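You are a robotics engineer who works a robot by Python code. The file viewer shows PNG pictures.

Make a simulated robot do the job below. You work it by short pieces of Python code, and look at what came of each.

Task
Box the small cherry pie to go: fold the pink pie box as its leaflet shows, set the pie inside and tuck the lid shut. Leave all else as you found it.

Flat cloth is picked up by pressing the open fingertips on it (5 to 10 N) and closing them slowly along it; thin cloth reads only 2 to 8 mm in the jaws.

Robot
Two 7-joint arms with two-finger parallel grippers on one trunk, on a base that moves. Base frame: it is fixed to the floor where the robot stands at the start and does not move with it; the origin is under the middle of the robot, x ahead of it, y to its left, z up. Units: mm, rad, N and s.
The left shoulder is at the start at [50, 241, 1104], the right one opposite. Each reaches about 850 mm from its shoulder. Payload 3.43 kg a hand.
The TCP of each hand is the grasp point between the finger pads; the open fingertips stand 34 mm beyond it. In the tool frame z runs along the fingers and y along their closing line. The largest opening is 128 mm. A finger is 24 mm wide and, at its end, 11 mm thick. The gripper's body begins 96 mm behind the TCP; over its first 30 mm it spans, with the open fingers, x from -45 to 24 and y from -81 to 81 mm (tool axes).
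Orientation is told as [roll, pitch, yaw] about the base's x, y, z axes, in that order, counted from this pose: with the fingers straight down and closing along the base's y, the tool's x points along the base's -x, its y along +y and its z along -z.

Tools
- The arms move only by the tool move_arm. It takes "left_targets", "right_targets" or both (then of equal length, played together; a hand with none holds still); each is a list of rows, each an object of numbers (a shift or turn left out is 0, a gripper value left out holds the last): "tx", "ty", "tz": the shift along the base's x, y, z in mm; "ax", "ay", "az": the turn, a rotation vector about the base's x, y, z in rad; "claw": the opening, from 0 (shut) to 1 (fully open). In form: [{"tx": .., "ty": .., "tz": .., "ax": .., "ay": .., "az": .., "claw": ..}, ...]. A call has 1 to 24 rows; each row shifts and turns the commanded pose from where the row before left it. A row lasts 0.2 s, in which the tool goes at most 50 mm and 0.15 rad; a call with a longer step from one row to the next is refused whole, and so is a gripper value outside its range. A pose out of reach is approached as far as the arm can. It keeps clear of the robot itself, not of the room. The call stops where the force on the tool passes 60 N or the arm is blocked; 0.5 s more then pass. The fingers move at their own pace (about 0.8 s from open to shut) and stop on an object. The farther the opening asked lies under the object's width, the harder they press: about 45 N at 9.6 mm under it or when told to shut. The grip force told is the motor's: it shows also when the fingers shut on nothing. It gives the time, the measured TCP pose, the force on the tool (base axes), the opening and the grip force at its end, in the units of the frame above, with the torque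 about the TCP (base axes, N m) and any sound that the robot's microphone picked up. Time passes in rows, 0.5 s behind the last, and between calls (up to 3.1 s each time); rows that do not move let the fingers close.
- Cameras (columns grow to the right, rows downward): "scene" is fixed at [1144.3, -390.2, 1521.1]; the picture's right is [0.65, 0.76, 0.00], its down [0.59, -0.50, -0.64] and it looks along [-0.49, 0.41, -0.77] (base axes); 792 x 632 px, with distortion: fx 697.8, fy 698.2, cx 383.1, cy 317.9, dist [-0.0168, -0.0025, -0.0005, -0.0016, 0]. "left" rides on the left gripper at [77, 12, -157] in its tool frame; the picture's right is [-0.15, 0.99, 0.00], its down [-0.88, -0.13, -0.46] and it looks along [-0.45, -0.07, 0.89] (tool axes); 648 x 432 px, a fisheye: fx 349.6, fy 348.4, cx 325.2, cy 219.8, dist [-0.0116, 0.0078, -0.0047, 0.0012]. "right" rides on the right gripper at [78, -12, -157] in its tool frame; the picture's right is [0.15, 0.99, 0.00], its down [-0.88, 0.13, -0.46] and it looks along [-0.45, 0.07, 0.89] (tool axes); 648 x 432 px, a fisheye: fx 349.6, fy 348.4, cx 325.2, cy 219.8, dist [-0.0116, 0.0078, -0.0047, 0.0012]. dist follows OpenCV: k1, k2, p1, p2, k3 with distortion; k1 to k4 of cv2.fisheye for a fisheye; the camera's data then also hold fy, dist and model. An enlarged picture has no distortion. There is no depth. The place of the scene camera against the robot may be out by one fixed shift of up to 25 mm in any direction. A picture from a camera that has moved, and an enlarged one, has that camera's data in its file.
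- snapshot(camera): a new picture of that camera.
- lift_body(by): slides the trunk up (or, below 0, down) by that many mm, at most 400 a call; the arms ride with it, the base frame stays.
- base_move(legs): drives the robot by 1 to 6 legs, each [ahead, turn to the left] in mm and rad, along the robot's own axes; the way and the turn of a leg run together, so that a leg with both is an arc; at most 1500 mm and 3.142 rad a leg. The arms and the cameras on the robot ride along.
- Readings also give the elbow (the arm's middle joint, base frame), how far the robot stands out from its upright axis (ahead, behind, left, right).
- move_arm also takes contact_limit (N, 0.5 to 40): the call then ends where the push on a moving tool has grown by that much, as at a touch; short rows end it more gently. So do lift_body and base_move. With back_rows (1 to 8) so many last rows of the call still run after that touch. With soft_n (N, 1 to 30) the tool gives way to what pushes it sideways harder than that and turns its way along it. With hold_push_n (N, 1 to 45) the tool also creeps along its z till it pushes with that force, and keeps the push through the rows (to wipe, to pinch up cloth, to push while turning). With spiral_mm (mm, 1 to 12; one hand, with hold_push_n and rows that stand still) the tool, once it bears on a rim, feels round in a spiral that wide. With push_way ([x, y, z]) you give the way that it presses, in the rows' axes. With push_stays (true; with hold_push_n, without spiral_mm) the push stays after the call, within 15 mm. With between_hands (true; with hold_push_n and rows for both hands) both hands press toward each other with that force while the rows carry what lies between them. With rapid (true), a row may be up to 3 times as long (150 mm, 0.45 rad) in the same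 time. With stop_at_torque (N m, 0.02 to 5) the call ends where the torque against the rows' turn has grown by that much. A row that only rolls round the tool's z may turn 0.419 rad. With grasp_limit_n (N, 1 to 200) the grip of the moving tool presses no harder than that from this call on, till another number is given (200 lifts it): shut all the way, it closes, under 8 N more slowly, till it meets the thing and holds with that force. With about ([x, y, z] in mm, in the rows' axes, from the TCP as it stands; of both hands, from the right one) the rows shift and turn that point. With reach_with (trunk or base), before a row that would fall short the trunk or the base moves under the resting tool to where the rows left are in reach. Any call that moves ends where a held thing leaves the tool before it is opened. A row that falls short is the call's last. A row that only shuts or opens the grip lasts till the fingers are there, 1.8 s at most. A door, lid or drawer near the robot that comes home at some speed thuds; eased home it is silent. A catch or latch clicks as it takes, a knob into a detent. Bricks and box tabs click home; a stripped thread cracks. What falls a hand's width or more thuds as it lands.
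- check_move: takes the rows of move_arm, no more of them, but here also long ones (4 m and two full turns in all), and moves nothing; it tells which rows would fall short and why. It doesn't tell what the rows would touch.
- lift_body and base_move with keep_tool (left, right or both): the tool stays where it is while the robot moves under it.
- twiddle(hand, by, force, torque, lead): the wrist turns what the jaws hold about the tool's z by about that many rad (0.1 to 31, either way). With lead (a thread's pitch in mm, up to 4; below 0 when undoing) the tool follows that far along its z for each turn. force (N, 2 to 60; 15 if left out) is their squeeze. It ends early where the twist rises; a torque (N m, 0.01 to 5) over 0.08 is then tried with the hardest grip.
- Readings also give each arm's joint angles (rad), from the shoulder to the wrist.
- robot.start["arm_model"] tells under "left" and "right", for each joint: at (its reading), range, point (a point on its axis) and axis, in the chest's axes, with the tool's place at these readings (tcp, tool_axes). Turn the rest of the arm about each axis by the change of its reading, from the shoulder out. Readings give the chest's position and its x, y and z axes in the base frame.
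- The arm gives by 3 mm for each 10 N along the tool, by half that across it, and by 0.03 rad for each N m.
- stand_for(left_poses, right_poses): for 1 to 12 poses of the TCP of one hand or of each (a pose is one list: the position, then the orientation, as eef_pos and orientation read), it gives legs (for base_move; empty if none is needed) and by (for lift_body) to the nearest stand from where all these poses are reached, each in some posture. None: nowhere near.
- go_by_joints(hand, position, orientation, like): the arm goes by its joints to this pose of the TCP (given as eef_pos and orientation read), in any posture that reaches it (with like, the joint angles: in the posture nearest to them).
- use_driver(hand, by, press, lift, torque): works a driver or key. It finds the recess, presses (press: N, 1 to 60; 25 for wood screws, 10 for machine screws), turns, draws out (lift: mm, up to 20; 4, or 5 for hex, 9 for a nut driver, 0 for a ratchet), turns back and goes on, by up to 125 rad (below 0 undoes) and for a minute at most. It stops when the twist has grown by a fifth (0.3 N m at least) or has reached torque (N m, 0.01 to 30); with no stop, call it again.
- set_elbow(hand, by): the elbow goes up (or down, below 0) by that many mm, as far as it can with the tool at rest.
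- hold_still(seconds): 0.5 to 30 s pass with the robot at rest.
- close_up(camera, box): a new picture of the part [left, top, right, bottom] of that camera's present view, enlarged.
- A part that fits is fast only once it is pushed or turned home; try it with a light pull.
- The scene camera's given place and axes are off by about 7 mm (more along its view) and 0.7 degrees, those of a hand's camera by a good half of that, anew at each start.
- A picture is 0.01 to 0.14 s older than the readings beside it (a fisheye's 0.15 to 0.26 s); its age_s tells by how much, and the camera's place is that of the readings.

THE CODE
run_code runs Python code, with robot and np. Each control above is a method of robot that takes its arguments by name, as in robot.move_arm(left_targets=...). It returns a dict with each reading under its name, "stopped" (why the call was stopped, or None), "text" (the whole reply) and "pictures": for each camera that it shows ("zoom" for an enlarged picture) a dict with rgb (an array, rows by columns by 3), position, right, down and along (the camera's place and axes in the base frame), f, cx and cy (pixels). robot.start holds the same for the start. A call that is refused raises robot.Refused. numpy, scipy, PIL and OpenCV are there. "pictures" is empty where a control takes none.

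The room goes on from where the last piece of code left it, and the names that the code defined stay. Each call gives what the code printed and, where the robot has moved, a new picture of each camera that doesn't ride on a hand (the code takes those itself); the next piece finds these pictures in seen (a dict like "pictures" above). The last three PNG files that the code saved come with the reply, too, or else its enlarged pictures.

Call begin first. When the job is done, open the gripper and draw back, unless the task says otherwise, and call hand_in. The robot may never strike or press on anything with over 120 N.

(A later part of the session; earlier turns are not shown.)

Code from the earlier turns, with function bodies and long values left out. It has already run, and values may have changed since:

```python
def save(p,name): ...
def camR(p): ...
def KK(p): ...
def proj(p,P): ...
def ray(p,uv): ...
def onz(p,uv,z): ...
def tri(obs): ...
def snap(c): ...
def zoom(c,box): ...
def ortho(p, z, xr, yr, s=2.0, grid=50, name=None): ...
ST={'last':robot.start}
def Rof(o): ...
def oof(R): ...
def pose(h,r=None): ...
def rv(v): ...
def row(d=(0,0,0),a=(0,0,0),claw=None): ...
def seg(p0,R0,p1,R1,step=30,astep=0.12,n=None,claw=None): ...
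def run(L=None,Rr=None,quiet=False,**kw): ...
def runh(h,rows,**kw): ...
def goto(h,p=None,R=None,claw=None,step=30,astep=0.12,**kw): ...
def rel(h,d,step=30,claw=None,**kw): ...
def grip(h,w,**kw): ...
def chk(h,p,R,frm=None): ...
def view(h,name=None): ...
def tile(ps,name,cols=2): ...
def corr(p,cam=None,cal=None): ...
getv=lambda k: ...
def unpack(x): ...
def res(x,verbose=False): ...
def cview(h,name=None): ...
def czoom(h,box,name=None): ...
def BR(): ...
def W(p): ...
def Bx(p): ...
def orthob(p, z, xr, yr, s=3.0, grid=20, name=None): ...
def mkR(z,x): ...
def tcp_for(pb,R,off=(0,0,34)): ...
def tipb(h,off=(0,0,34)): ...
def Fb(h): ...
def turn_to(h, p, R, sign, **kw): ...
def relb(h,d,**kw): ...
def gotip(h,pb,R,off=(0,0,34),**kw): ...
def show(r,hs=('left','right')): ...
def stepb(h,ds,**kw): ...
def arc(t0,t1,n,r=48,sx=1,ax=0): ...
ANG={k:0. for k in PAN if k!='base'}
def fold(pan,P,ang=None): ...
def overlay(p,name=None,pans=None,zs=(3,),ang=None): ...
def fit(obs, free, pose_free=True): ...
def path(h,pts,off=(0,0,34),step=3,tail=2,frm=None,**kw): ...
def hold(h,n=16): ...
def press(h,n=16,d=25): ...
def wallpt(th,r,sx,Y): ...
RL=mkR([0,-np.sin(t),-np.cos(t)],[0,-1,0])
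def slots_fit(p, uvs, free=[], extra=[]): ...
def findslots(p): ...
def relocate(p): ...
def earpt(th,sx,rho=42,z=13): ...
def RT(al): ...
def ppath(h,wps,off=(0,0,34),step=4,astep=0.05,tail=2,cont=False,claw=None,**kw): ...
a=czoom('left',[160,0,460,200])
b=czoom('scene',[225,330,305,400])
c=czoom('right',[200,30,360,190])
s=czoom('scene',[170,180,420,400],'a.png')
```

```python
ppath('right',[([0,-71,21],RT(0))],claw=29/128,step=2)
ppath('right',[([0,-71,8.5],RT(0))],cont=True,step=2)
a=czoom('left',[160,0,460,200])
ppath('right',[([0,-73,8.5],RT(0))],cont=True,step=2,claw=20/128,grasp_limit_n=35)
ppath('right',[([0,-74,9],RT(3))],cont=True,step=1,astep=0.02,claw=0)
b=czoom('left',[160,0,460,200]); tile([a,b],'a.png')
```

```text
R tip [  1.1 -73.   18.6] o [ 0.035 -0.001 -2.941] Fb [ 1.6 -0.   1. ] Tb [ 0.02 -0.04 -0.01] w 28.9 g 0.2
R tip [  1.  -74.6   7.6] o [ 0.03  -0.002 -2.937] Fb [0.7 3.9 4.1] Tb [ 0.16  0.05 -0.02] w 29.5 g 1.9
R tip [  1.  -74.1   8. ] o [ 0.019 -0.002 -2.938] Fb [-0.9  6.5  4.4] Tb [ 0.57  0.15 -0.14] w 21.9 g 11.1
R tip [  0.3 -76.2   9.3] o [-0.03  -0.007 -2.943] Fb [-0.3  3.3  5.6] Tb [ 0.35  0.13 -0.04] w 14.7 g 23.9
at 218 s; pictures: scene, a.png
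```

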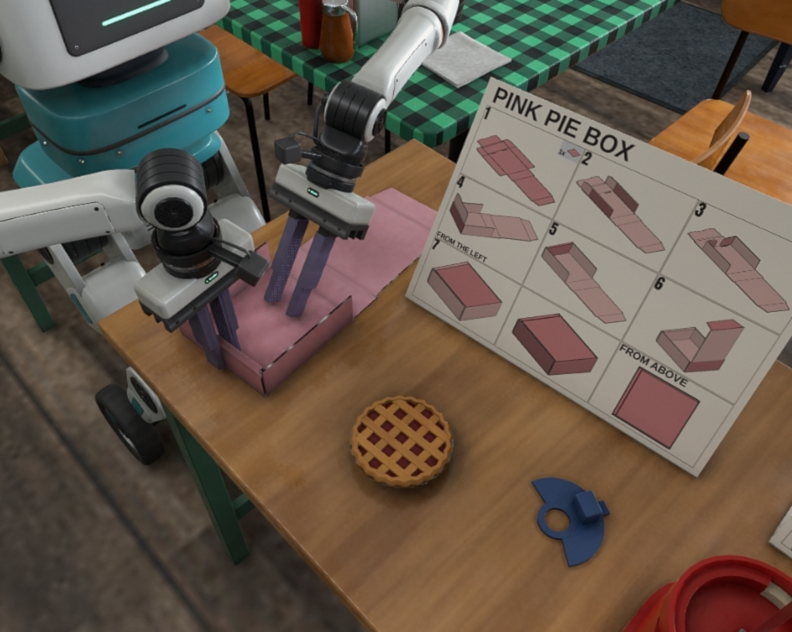

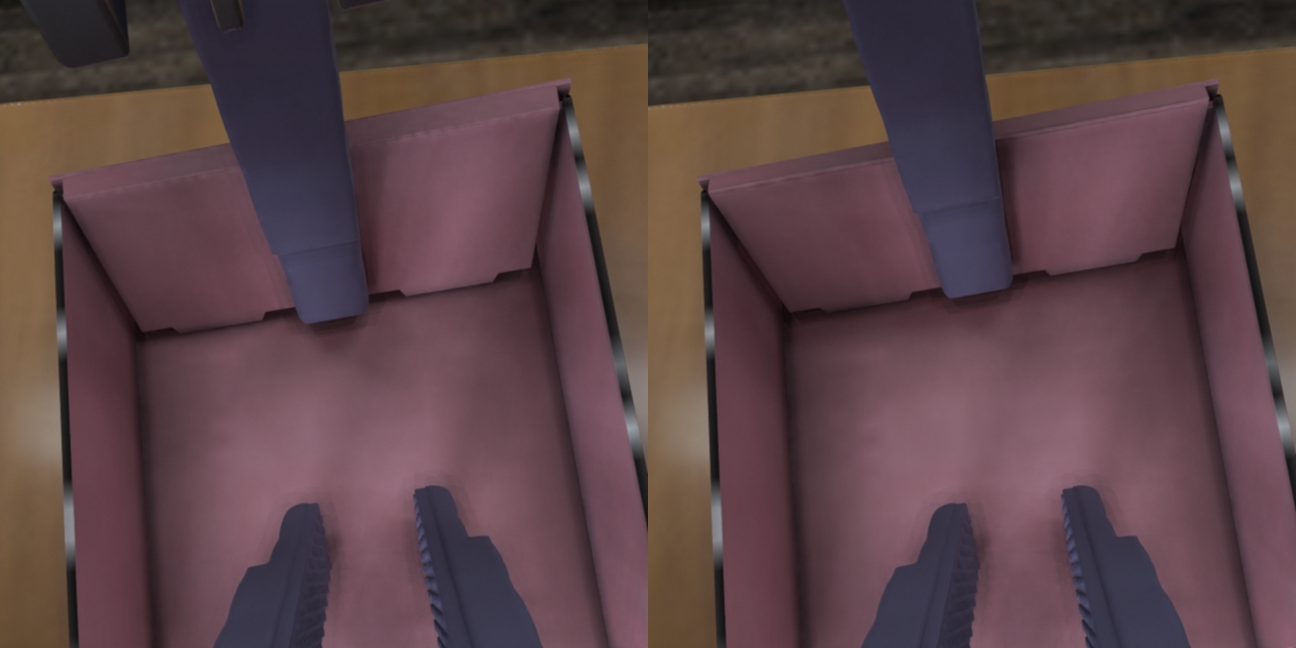

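```python
stepb('right',[(0,-0.7,0.4)]*3+[(0,0,0)]*5)
b=czoom('left',[160,0,460,200],'a.png'); czoom('scene',[225,330,305,400],'b.png');
```

```text
R tip [  0.9 -79.5  10.1] o [-0.004 -0.007 -2.948] Fb [0.4 3.8 3.8] Tb [-0.31  0.04 -0.23] w 8.0 g 35.4
at 220 s; pictures: scene, a.png, b.png
```

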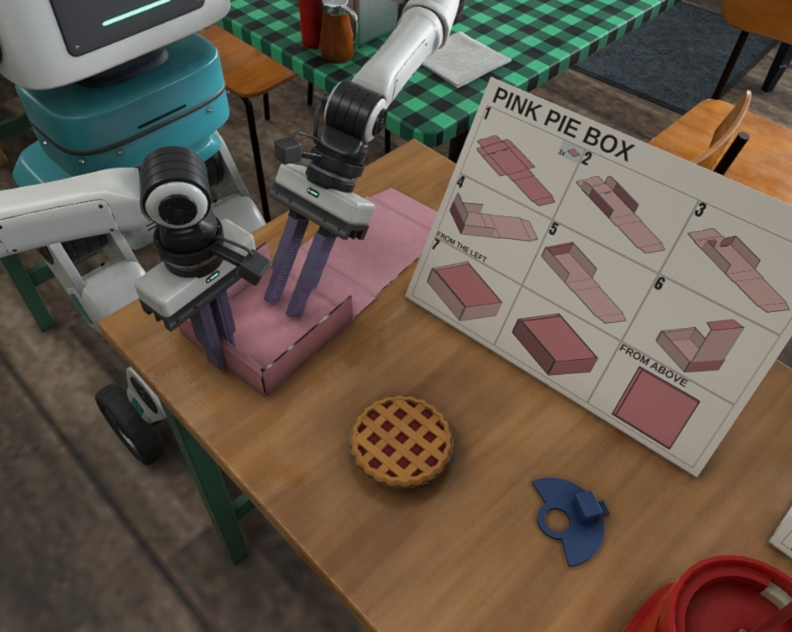

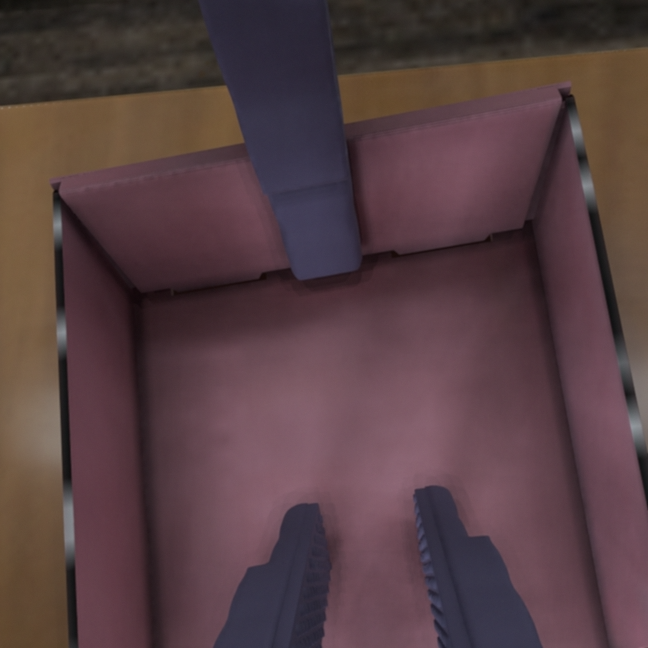

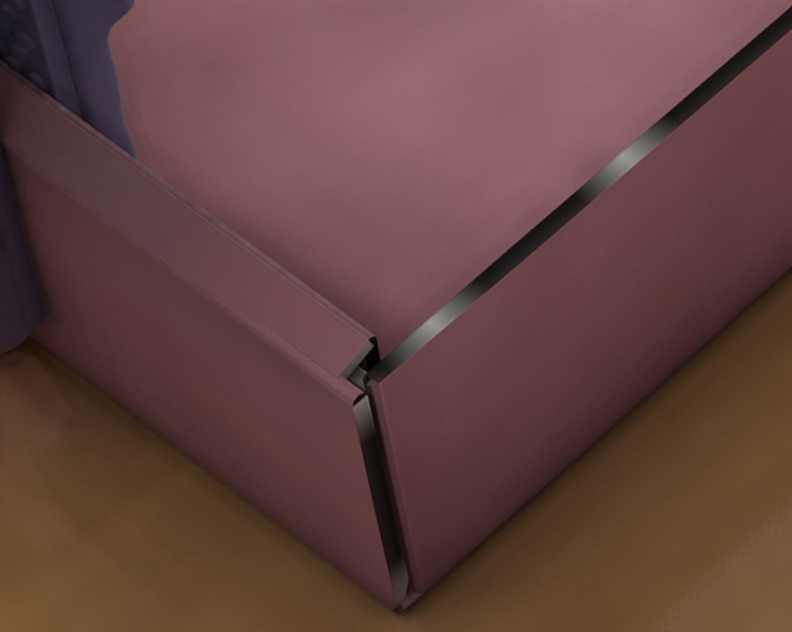

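```python
a=czoom('left',[220,55,300,115]); b=czoom('left',[335,35,415,95]); tile([a,b],'a.png'); print(ST['last']['text'][-400:]); czoom('right',[240,50,350,160],'b.png');
```

```text
49, -1.436, 1.702, -1.676, 1.63, 0.941]
right_elbow: [477.9, -476.7, 1067.4]
right joints allow a turn about the tool's z of: [2.094, -3.84]
trunk travel left (down, up): [-274.0, 127.0]
robot x, y, heading: [132.2, -94.1, 0.093]
stands out: [573.0, 280.0, 434.0, 477.0]
chest position: [130.6, -91.5, 1102.9]
chest axes: [[0.9957, 0.0926, 0.0015], [-0.0926, 0.9957, -0.0006], [-0.0016, 0.0005, 1.0]]
at 220 s; pictures: a.png, b.png
```

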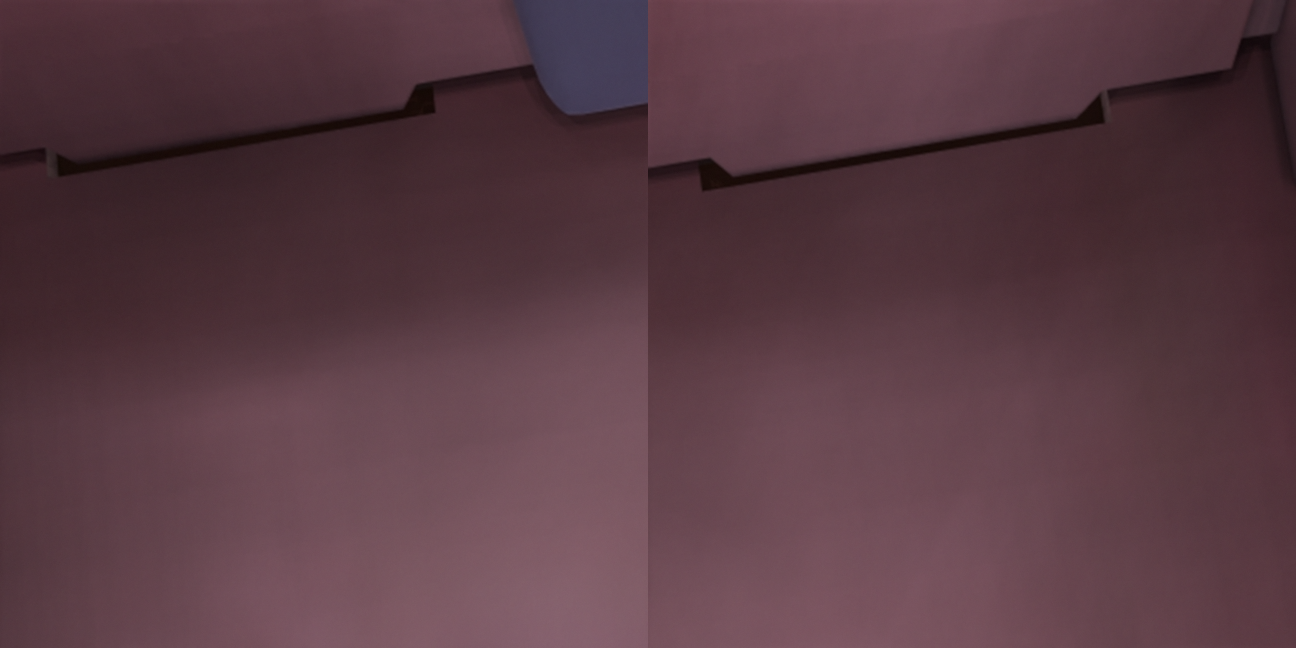

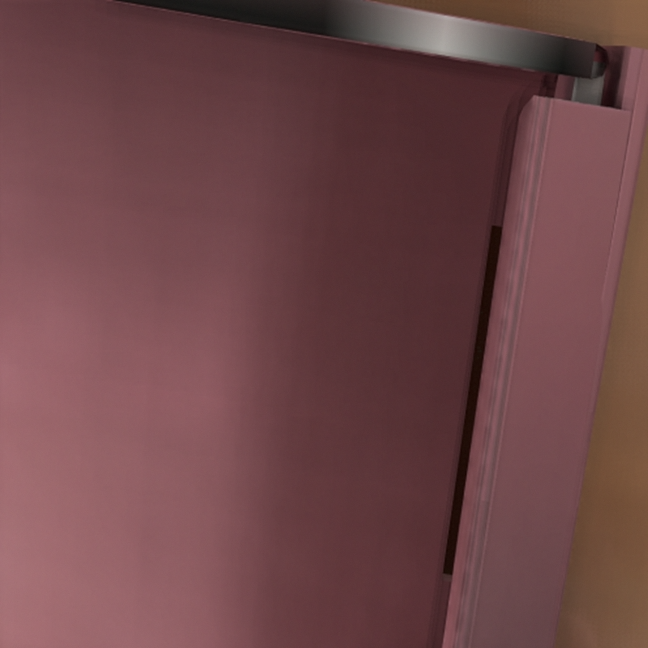

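```python
r=run(None,[row(claw=0)]+[row()]*4,grasp_limit_n=10)
a=czoom('left',[220,55,300,115])
stepb('right',[(0,0,-0.7)]*3+[(0,0,0)]*3)
b=czoom('left',[220,55,300,115]); tile([a,b],'a.png'); czoom('scene',[225,330,305,400],'b.png');
```

```text
R tip [  0.9 -79.5  10.1] o [-0.004 -0.007 -2.948] Fb [1.  4.  3.5] Tb [-0.3   0.25 -0.27] w 8.0 g 35.3
R tip [  0.9 -79.6  10.1] o [-0.003 -0.007 -2.948] Fb [-0.4  1.5  7.6] Tb [-0.32  0.26 -0.23] w 8.0 g 35.1
at 223 s; pictures: scene, a.png, b.png
```

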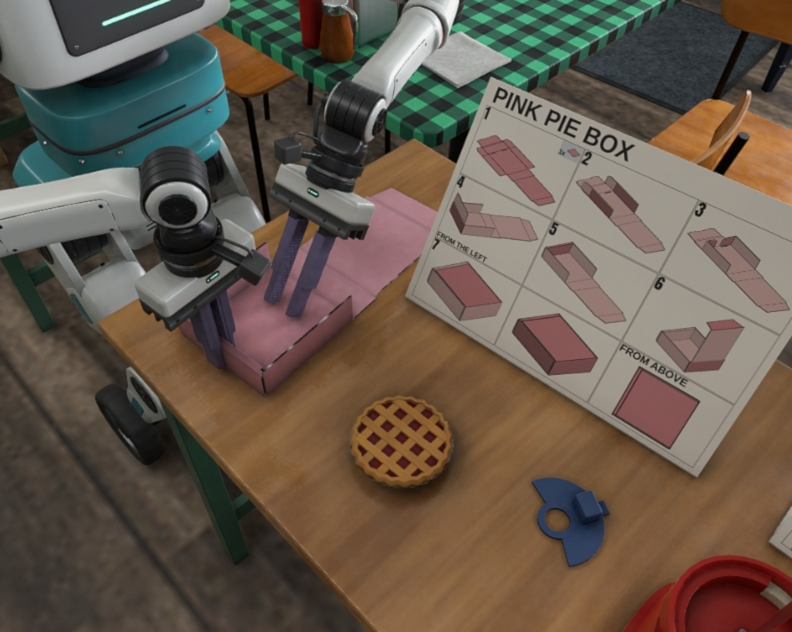

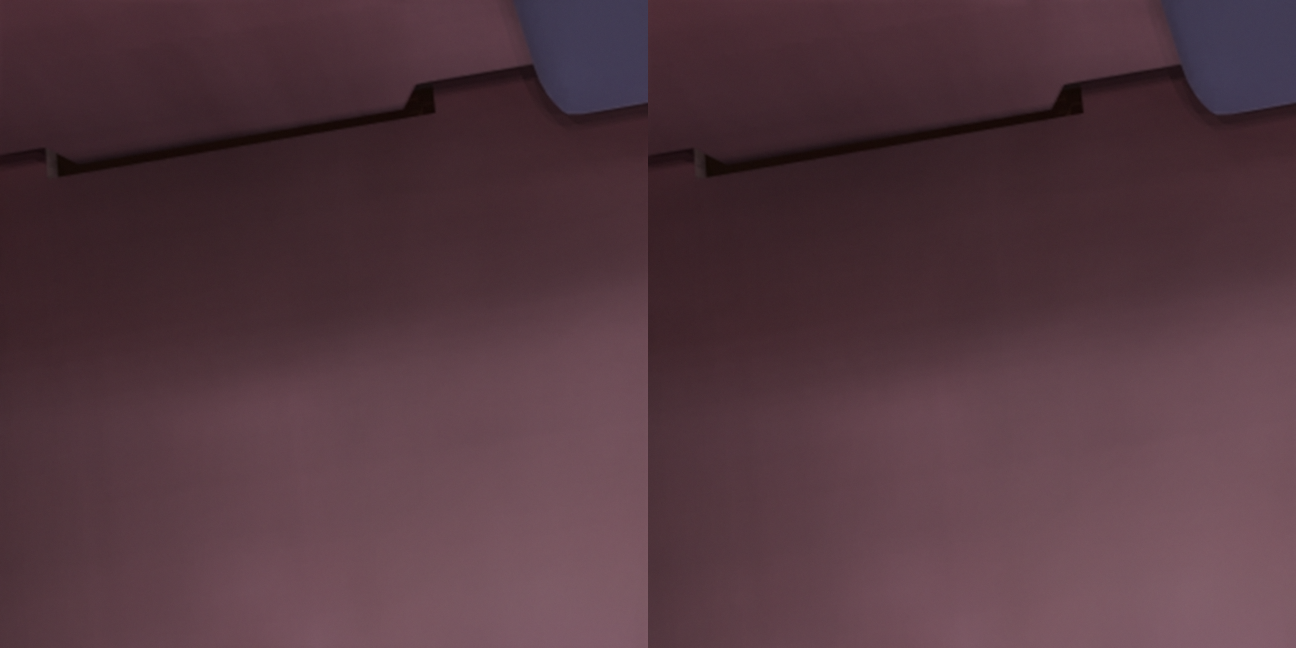

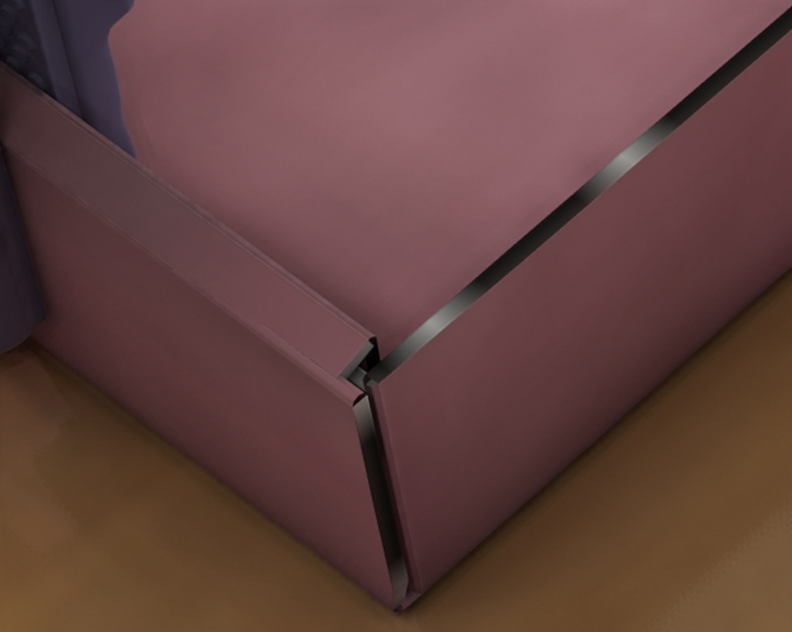

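```python
stepb('right',[(0,0,0.7)]*2+[(0,0,0)]*1)
r=run(None,[row(claw=6.5/128)]+[row()]*5,grasp_limit_n=200)
a=czoom('left',[220,55,300,115])
b=czoom('left',[335,35,415,95]); tile([a,b],'a.png'); czoom('scene',[225,330,305,400],'b.png');
```

```text
R tip [  0.9 -79.5  10.1] o [-0.004 -0.007 -2.946] Fb [1.6 4.  4.9] Tb [-0.26  0.33 -0.24] w 8.0 g 34.6
R tip [  0.8 -79.7  10.1] o [ 0.001 -0.008 -2.953] Fb [1.5 2.6 1.1] Tb [-0.03  0.07 -0.02] w 8.0 g 34.9
at 225 s; pictures: scene, a.png, b.png
```

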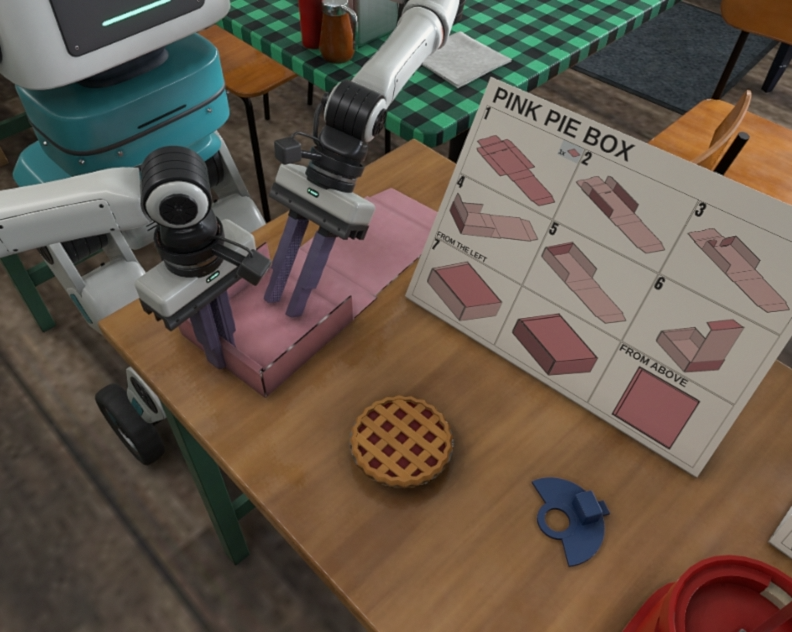

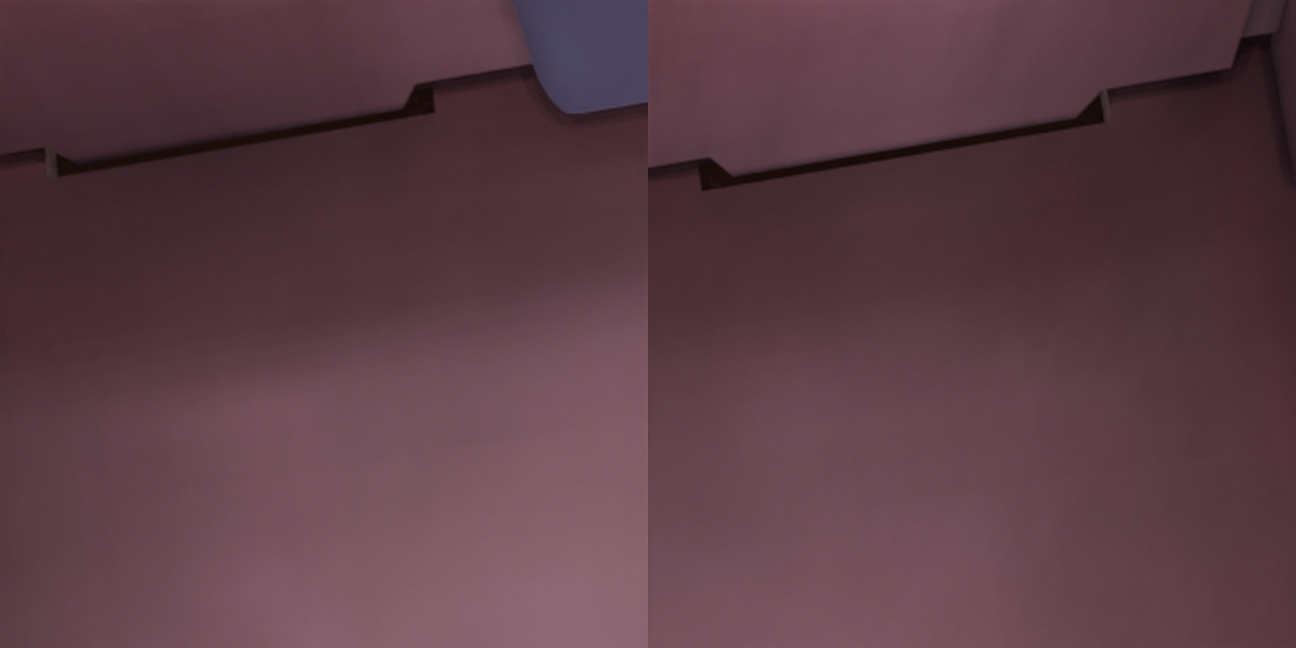

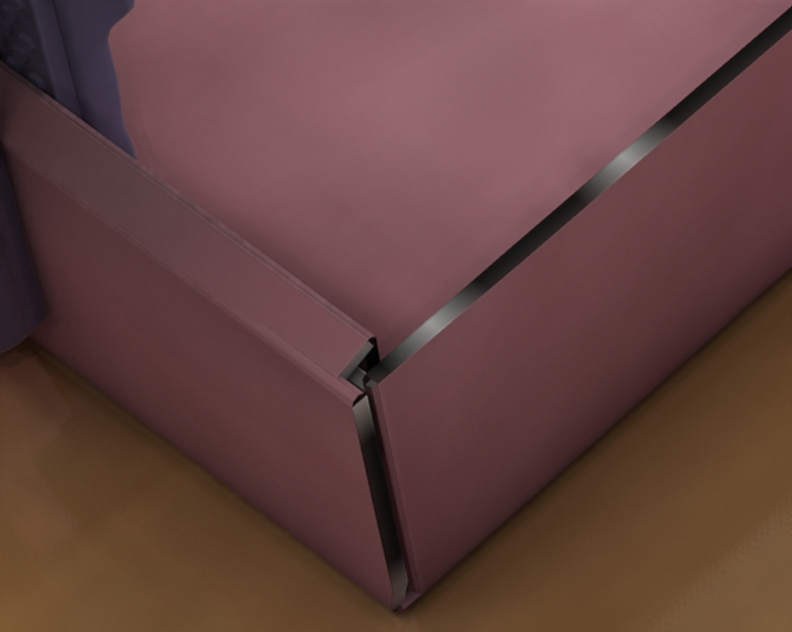

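```python
r=run(None,[row(claw=12/128)]+[row()]*5)
a=czoom('left',[220,55,300,115])
b=czoom('left',[335,35,415,95]); tile([a,b],'a.png'); czoom('scene',[225,330,305,400],'b.png'); print(r['text'])
```

```text
R tip [  0.5 -79.9  10.3] o [ 0.001 -0.008 -2.953] Fb [ 0.5 -0.1  0. ] Tb [-0.03 -0.03 -0.02] w 12.4 g 0.0
t: 226.8
left_eef_pos: [589.4, -86.2, 837.3]
left_orientation: [-0.006, 0.628, 1.755]
left_ft_force: [-1.1, 0.0, 19.5]
left_mean force: [-0.68, 0.38, 18.69]
left_still pressing with: 18
left_ft_torque: [-0.19, 0.13, -0.01]
left_gripper_width: 29.7
left_grasp_force: 0.1
left_joint angles: [1.377, 0.518, -1.566, 1.747, -1.578, 0.904, -0.309]
left_elbow: [420.6, 311.2, 1049.4]
right_eef_pos: [616.9, -210.9, 846.8]
right_orientation: [0.001, -0.008, -2.953]
right_ft_force: [0.5, 0.0, 0.0]
right_mean force: [0.23, 0.92, 0.48]
right_ft_torque: [-0.02, -0.03, -0.02]
right_gripper_width: 12.4
right_grasp_force: 0.0
right_joint angles: [1.419, 0.648, -1.438, 1.705, -1.679, 1.634, 0.949]
right_elbow: [475.5, -473.4, 1064.9]
right joints allow a turn about the tool's z of: [2.094, -3.84]
trunk travel left (down, up): [-274.0, 127.0]
robot x, y, heading: [132.2, -94.1, 0.093]
stands out: [572.0, 280.0, 434.0, 477.0]
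chest position: [131.7, -91.8, 1102.4]
chest axes: [[0.9957, 0.0926, 0.0014], [-0.0926, 0.9957, -0.0002], [-0.0015, 0.0001, 1.0]]
at 227 s; pictures: scene, a.png, b.png
```

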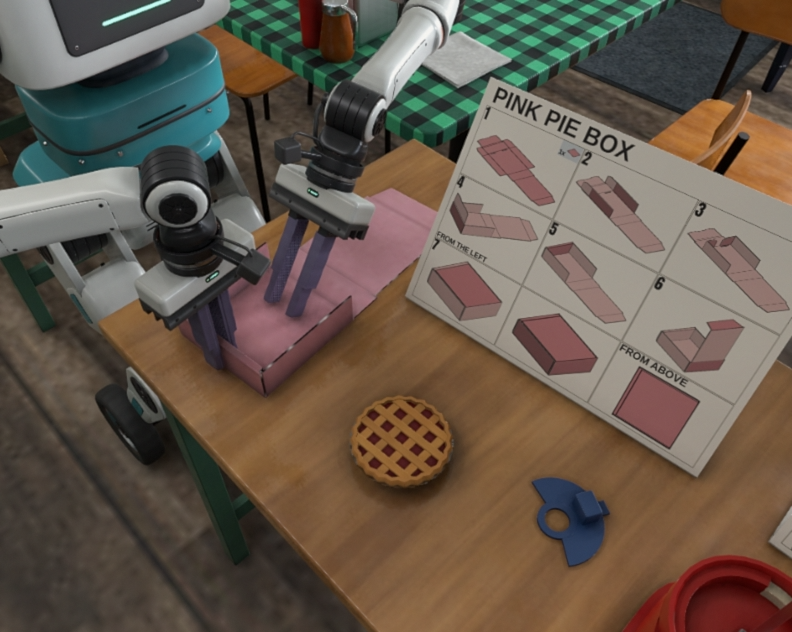

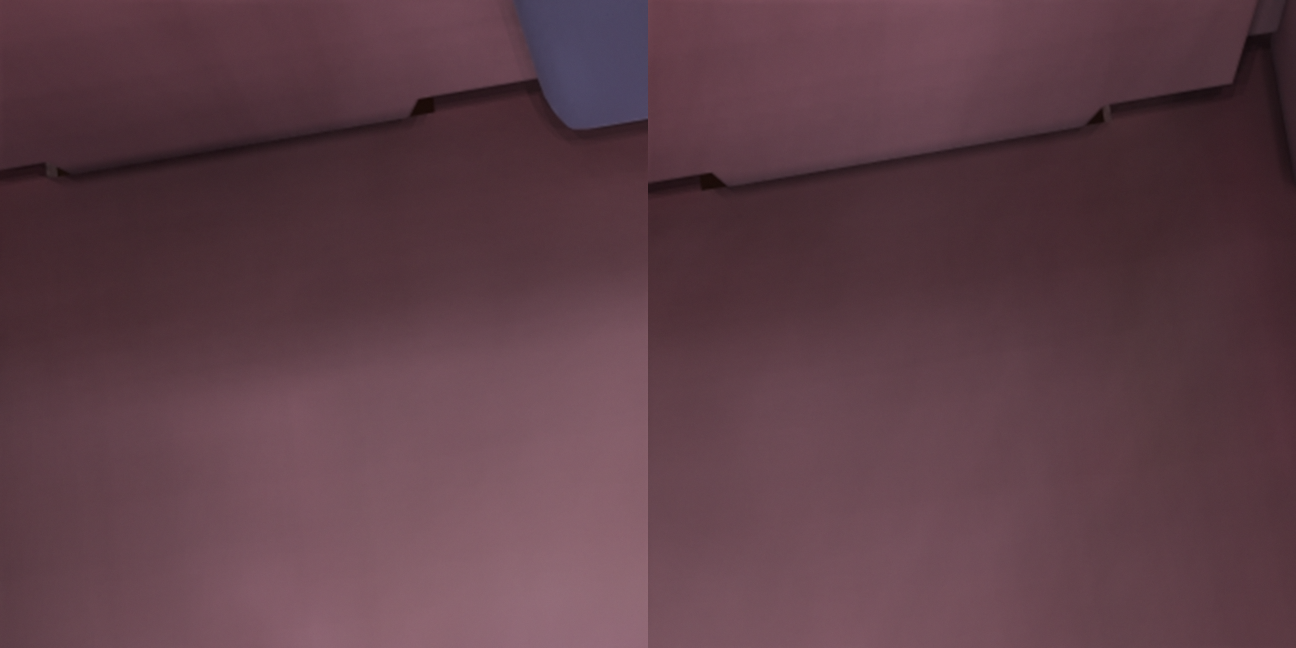

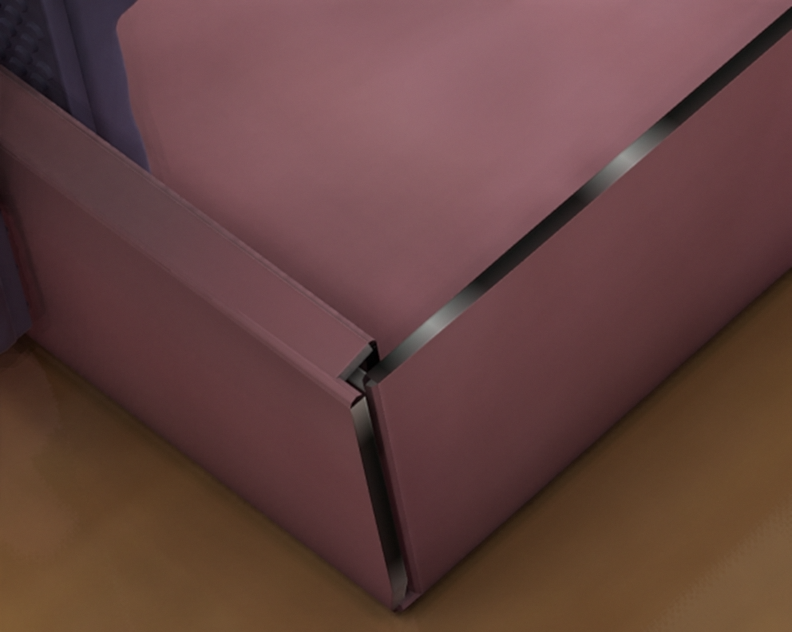

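```python
grip('right',24)
relb('right',[0,0,55],step=10)
grip('right',0)
gotip('right',[0,-68,60],RT(0))
relb('right',[0,0,-15],step=1,contact_limit=3)
r=run(None,[row()]*8,hold_push_n=20,push_way=[0,0,-1])
a=czoom('left',[220,55,300,115])
b=czoom('left',[335,35,415,95]); czoom('scene',[225,330,305,400],'b.png')
relb('right',[0,0,20],step=5)
c=czoom('left',[220,55,300,115])
d=czoom('left',[335,35,415,95]); tile([x['rgb'][:300] for x in (a,b,c,d)],'a.png')
```

```text
R tip [  1.3 -79.8  10.1] o [ 0.002 -0.005 -2.951] Fb [ 0.2 -0.6 -0.6] Tb [-0.03 -0.03  0.  ] w 24.5 g 0.1
R tip [  0.6 -80.9  61. ] o [-0.011 -0.002 -2.943] Fb [0.3 0.1 0.4] Tb [-0.01  0.02  0.  ] w 24.5 g 0.0
R tip [  2.3 -80.5  62.1] o [-0.011  0.    -2.943] Fb [ 0.1 -0.6  0.2] Tb [-0.02  0.01  0.01] w 0.1 g 33.7
R tip [ -1.2 -66.5  59.8] o [-0.004 -0.006 -2.943] Fb [ 0.2  0.2 -1. ] Tb [ 0.01  0.03 -0.01] w 0.1 g 33.6
R tip [ -2.6 -67.8  49.7] o [-0.002 -0.005 -2.945] Fb [-1.6 -0.8  2.1] Tb [-0.04  0.04 -0.02] w 0.1 g 33.3
  STOPPED: stopped in row 14 (right hand): the force on the tool changed by as much as was asked; the commanded pose now lies on the row's line, as far along as the tool got
  > heard: click, click
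R tip [ -0.5 -64.1  26.7] o [-0.007 -0.002 -2.943] Fb [-0.2  3.1  3. ] Tb [ 0.06  0.04 -0.02] w 0.1 g 33.1
  > heard: click, click
R tip [ -1.8 -65.1  42.5] o [-0.009 -0.004 -2.944] Fb [-1.4  2.4 -2.7] Tb [ 0.14 -0.04  0.  ] w 0.1 g 33.2
at 237 s; pictures: scene, b.png, a.png
```

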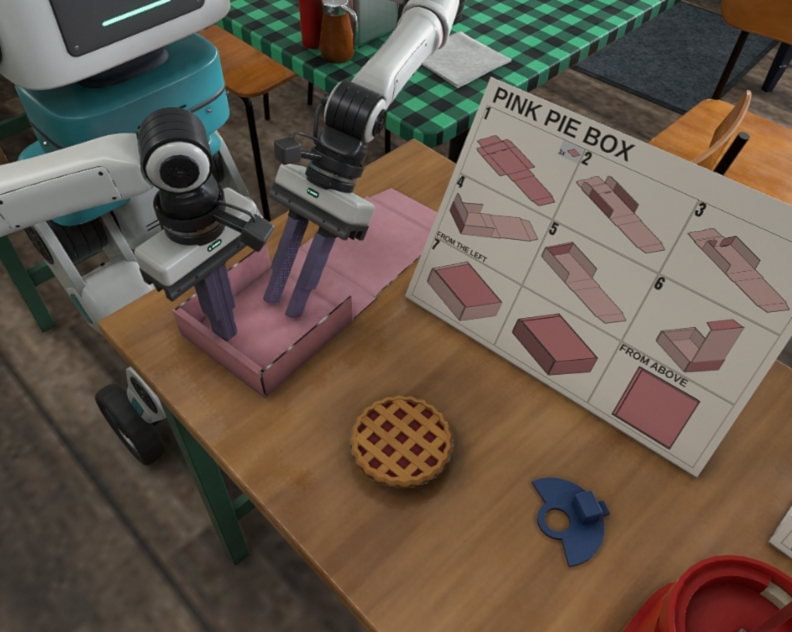

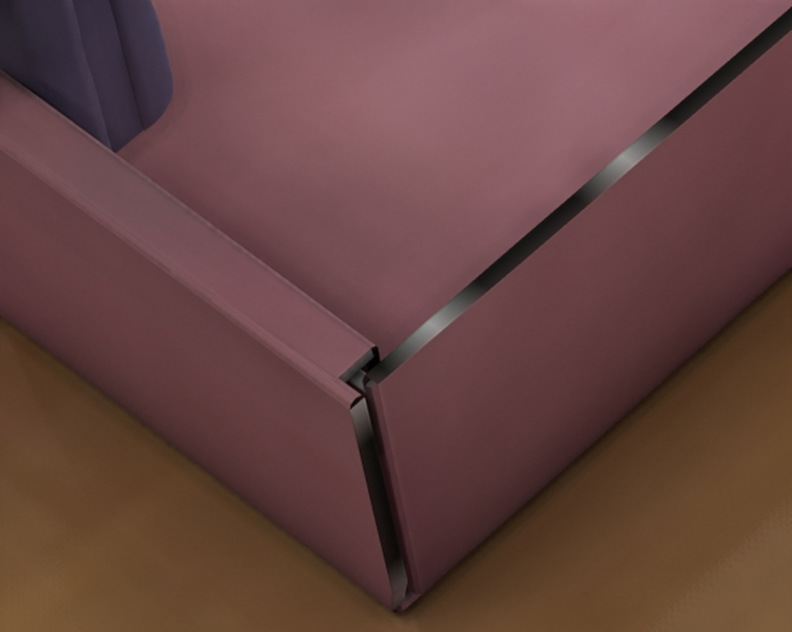

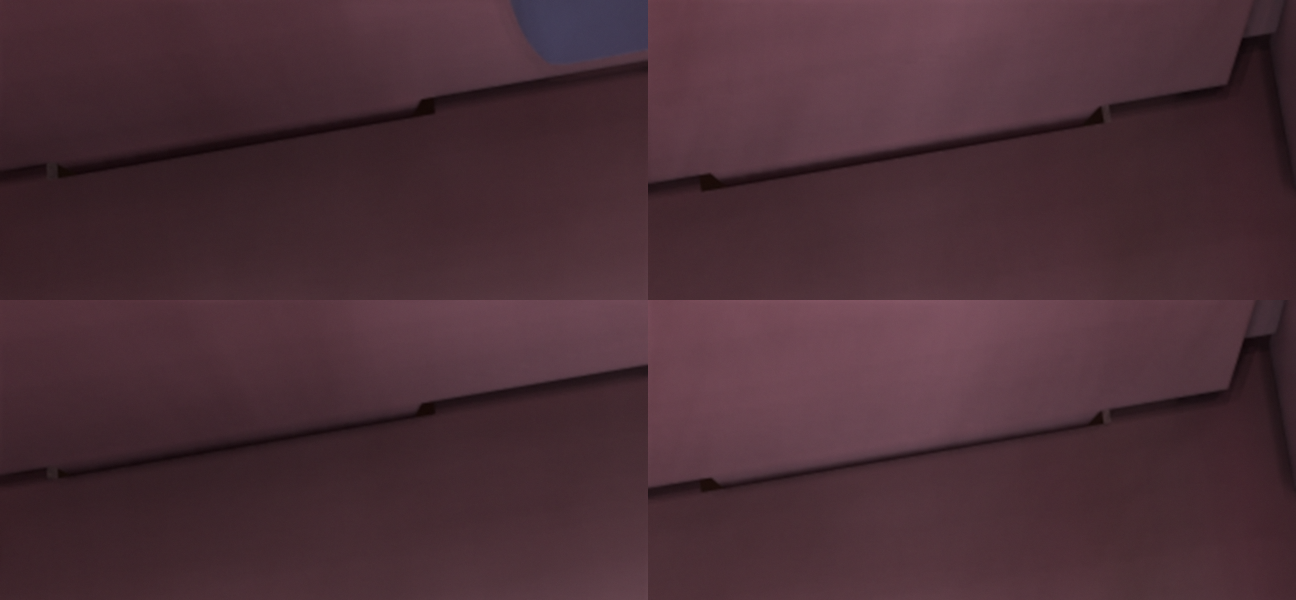

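```python
relb('right',[0,10,0],step=3)
relb('right',[0,0,20],step=5)
a=czoom('left',[220,55,300,115]); b=czoom('left',[335,35,415,95])
gotip('right',[0,-76,58],RT(0))
relb('right',[0,0,-12],step=1,contact_limit=3)
stepb('right',[(0,0,-0.8)]*4+[(0,0,0)]*3)
c=czoom('left',[220,55,300,115]); d=czoom('left',[335,35,415,95])
relb('right',[0,0,20],step=3)
e=czoom('left',[220,55,300,115]); f=czoom('left',[335,35,415,95]); tile([x['rgb'][:260] for x in (a,b,c,d,e,f)],'a.png')
```

```text
R tip [ -1.6 -57.4  43.8] o [-0.001 -0.003 -2.945] Fb [-0.1 -0.3  0. ] Tb [-0.03 -0.01 -0.01] w 0.1 g 33.4
R tip [ -1.8 -55.1  66. ] o [-0.003 -0.003 -2.943] Fb [ 0.1 -0.5  0.3] Tb [-0.   -0.01 -0.03] w 0.1 g 33.0
R tip [  0.1 -78.7  57.6] o [-0.002 -0.001 -2.95 ] Fb [ 0.1 -0.1 -0.2] Tb [ 0.01 -0.02 -0.02] w 0.1 g 33.1
R tip [  0.3 -79.4  47.6] o [-0.001 -0.001 -2.952] Fb [-0.6 -0.9  1.2] Tb [-0.05 -0.02 -0.03] w 0.1 g 33.6
  STOPPED: stopped in row 11 (right hand): the force on the tool changed by as much as was asked; the commanded pose now lies on the row's line, as far along as the tool got
R tip [  0.2 -78.8  47.5] o [-0.002  0.    -2.95 ] Fb [-1.  -1.   6.3] Tb [-0.03  0.07 -0.02] w 0.1 g 33.4
R tip [ -0.8 -78.7  65.8] o [-0.001 -0.001 -2.95 ] Fb [ 0.5 -0.3 -0.4] Tb [0.   0.01 0.01] w 0.1 g 33.9
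at 246 s; pictures: scene, a.png
```

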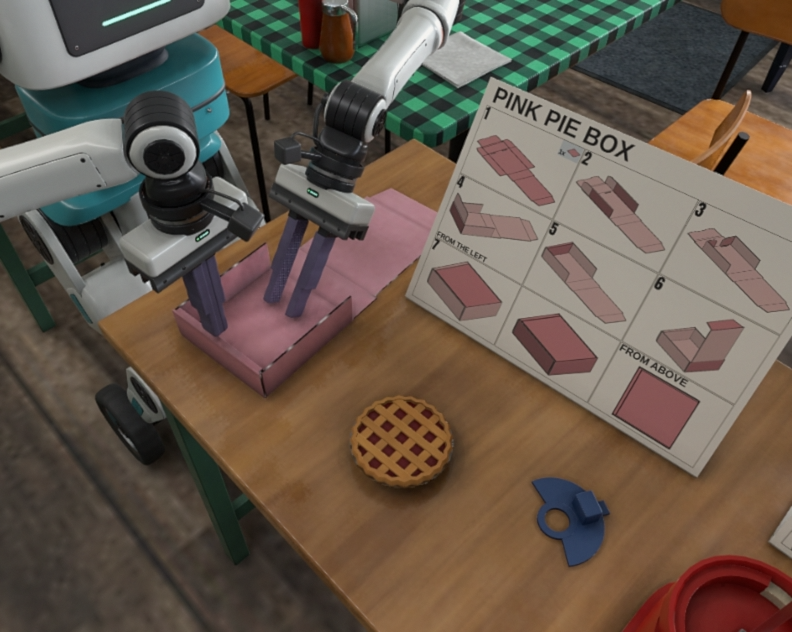

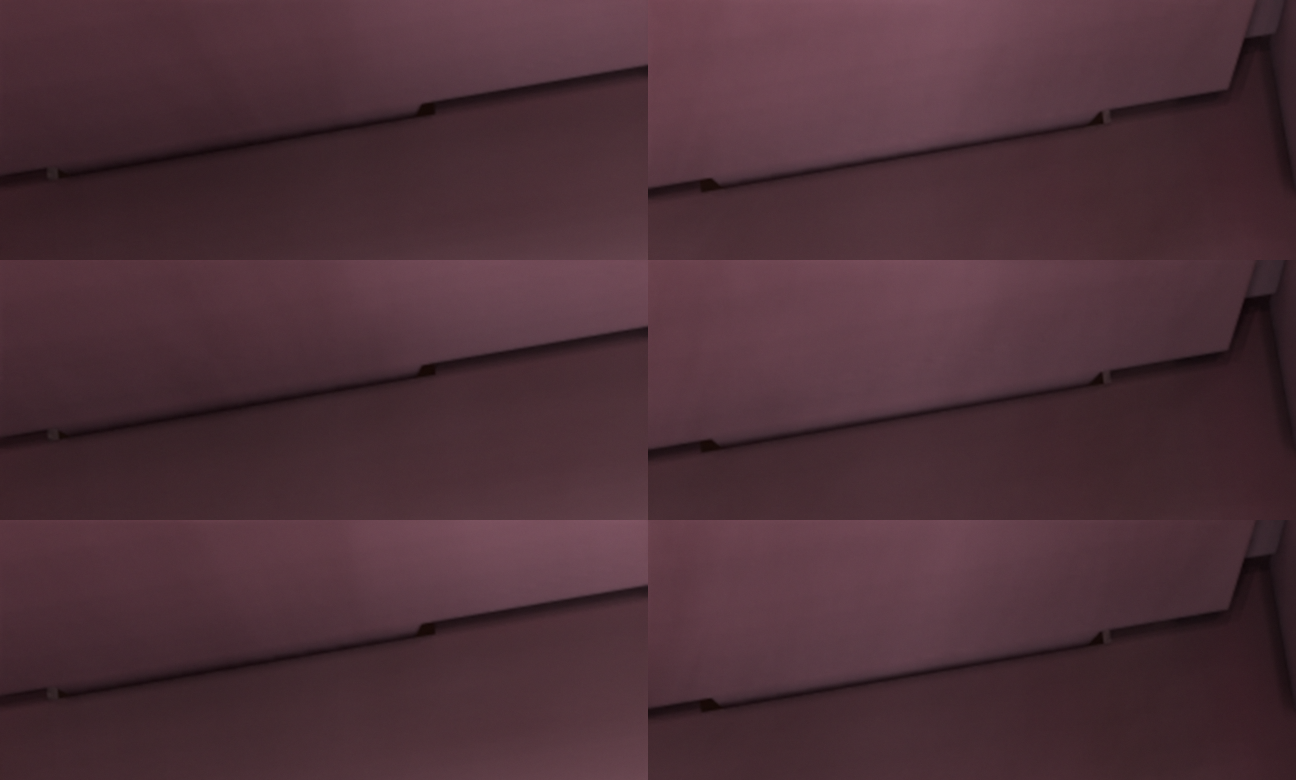

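```python
ANG.update(f=89,s=92,i=88,sf=90,sn=90,ef=90,en=90)
relb('left',[0,15,70],step=10)
def RY(al,sx=-1):
    # closing line along box Y; al>0: body leans to +Y
    a=np.radians(al); return mkR([0,-np.sin(a),-np.cos(a)],[sx,0,0])
gotip('left',[-30,150,90],RL)
print(chk('left',tcp_for([-10,290,70],RY(3)),RY(3)))
gotip('left',[-10,290,70],RY(3),claw=80/128)
gotip('right',[0,-15,70],RT(0),claw=60/128)
gotip('right',[0,-15,12],RT(0))
press('right',16)
p=cview('left'); overlay(p,'a.png'); s=czoom('scene',[160,150,460,400]); overlay(s,'b.png');
```

```text
L tip [-3.4 44.3 64.5] o [-0.003  0.61   1.757] Fb [ 0.5 -0.3  0.8] Tb [-0.04 -0.02  0.01] w 29.7 g 0.0
L tip [-32.5 150.3  88.4] o [0.005 0.614 1.756] Fb [ 0.1 -0.3  0.3] Tb [-0.01 -0.01 -0.04] w 29.7 g 0.0
every row is in reach
L tip [ -8.7 291.1  73.2] o [-0.054  0.002  0.184] Fb [-0.1  0.1  0.4] Tb [ 0.04 -0.01  0.03] w 80.0 g 0.2
R tip [  0.3 -14.5  70.1] o [ 0.002  0.001 -2.952] Fb [0.5 1.2 0.6] Tb [-0.01 -0.01 -0.01] w 59.6 g 0.1
R tip [ -2.3 -16.1  14.1] o [ 0.002  0.001 -2.952] Fb [-0.6 -0.4 -0.5] Tb [ 0.01 -0.    0.03] w 59.6 g 0.1
R tip [ -0.8 -15.5   1.2] o [ 0.002  0.001 -2.952] Fb [0.4 0.2 0.3] Tb [0.05 0.04 0.02] w 59.6 g 0.0
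  STOPPED: stopped in row 10 (right hand): the force on the tool changed by as much as was asked; the commanded pose now lies on the row's line, as far along as the tool got
R tip [ -0.8 -15.4   1. ] o [ 0.002  0.003 -2.952] Fb [-1.8 -2.2 15.3] Tb [-0.01  0.14  0.02] w 59.6 g 0.1
at 259 s; pictures: scene, a.png, b.png
```

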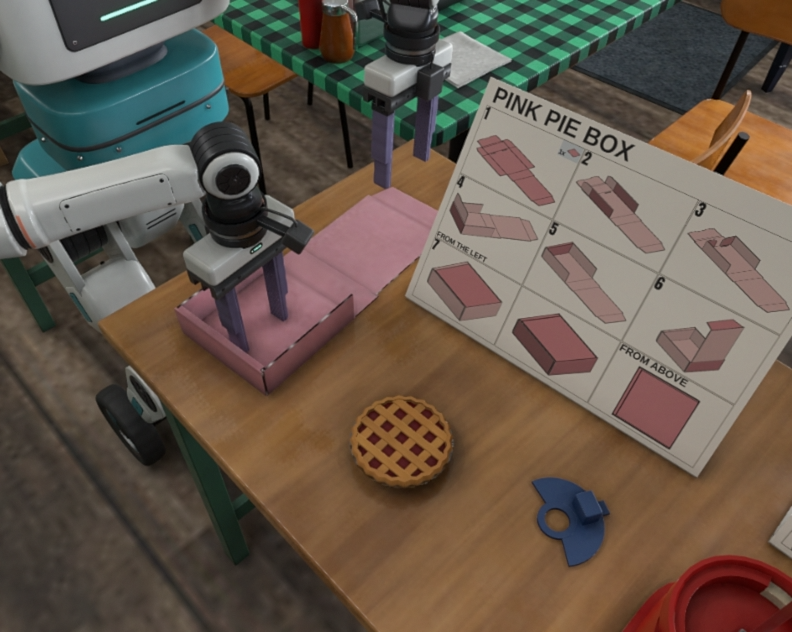

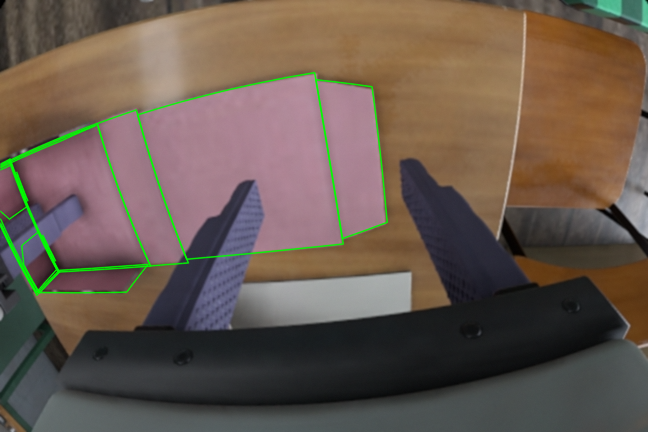

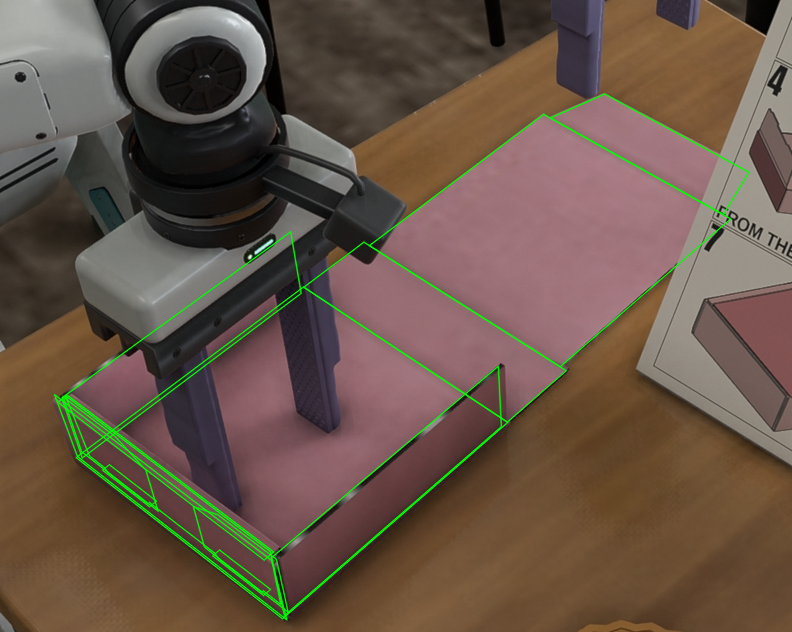

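```python
offT=(0,40,34)
gotip('left',[0,332,6],RY(3.5),offT)
relb('left',[0,0,-12],step=1,contact_limit=3); print(tipb('left',offT))
stepb('left',[(0,0,-0.5),(0,0,0),(0,0,0)]); print(tipb('left',offT))
stepb('left',[(0,-1.3,0)]*4+[(0,0,0)]*2); print(tipb('left',offT))
for i in range(7):
    if Fb('left')[1]>4.2: break
    stepb('left',[(0,-0.7,-0.03)]*2+[(0,0,0)]*2); print(tipb('left',offT))
czoom('left',[350,120,450,220],'a.png');
```

```text
L tip [ -0.2 291.6   8.7] o [-0.061  0.007  0.197] Fb [-0.1  0.3  0.8] Tb [-0.02  0.04  0.  ] w 80.0 g 0.0
L tip [ -0.1 293.3   0.7] o [-0.059  0.003  0.195] Fb [-0.9 -0.6  1.4] Tb [0.04 0.04 0.02] w 79.9 g 0.1
  STOPPED: stopped in row 12 (left hand): the force on the tool changed by as much as was asked; the commanded pose now lies on the row's line, as far along as the tool got
[ -0.268 333.201  -1.699]
L tip [ -0.  293.3   0.6] o [-0.059  0.003  0.195] Fb [-2.  -0.5  2.7] Tb [0.16 0.06 0.14] w 79.9 g 0.0
[ -0.17  333.182  -1.799]
L tip [  1.  288.9   0.2] o [-0.047  0.001  0.196] Fb [0.1 3.5 4.5] Tb [ 0.29 -0.01  0.07] w 80.7 g 1.2
[  0.775 328.855  -1.642]
L tip [  0.9 289.6   0.5] o [-0.047 -0.001  0.196] Fb [-0.2  3.9  4.4] Tb [ 0.31 -0.05  0.06] w 80.8 g 1.8
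[  0.685 329.6    -1.342]
L tip [  1.7 288.1  -0.3] o [-0.047 -0.001  0.196] Fb [0.4 4.3 3.3] Tb [ 0.31 -0.01  0.01] w 80.8 g 1.9
[  1.499 328.016  -2.142]
at 268 s; pictures: scene, a.png
```

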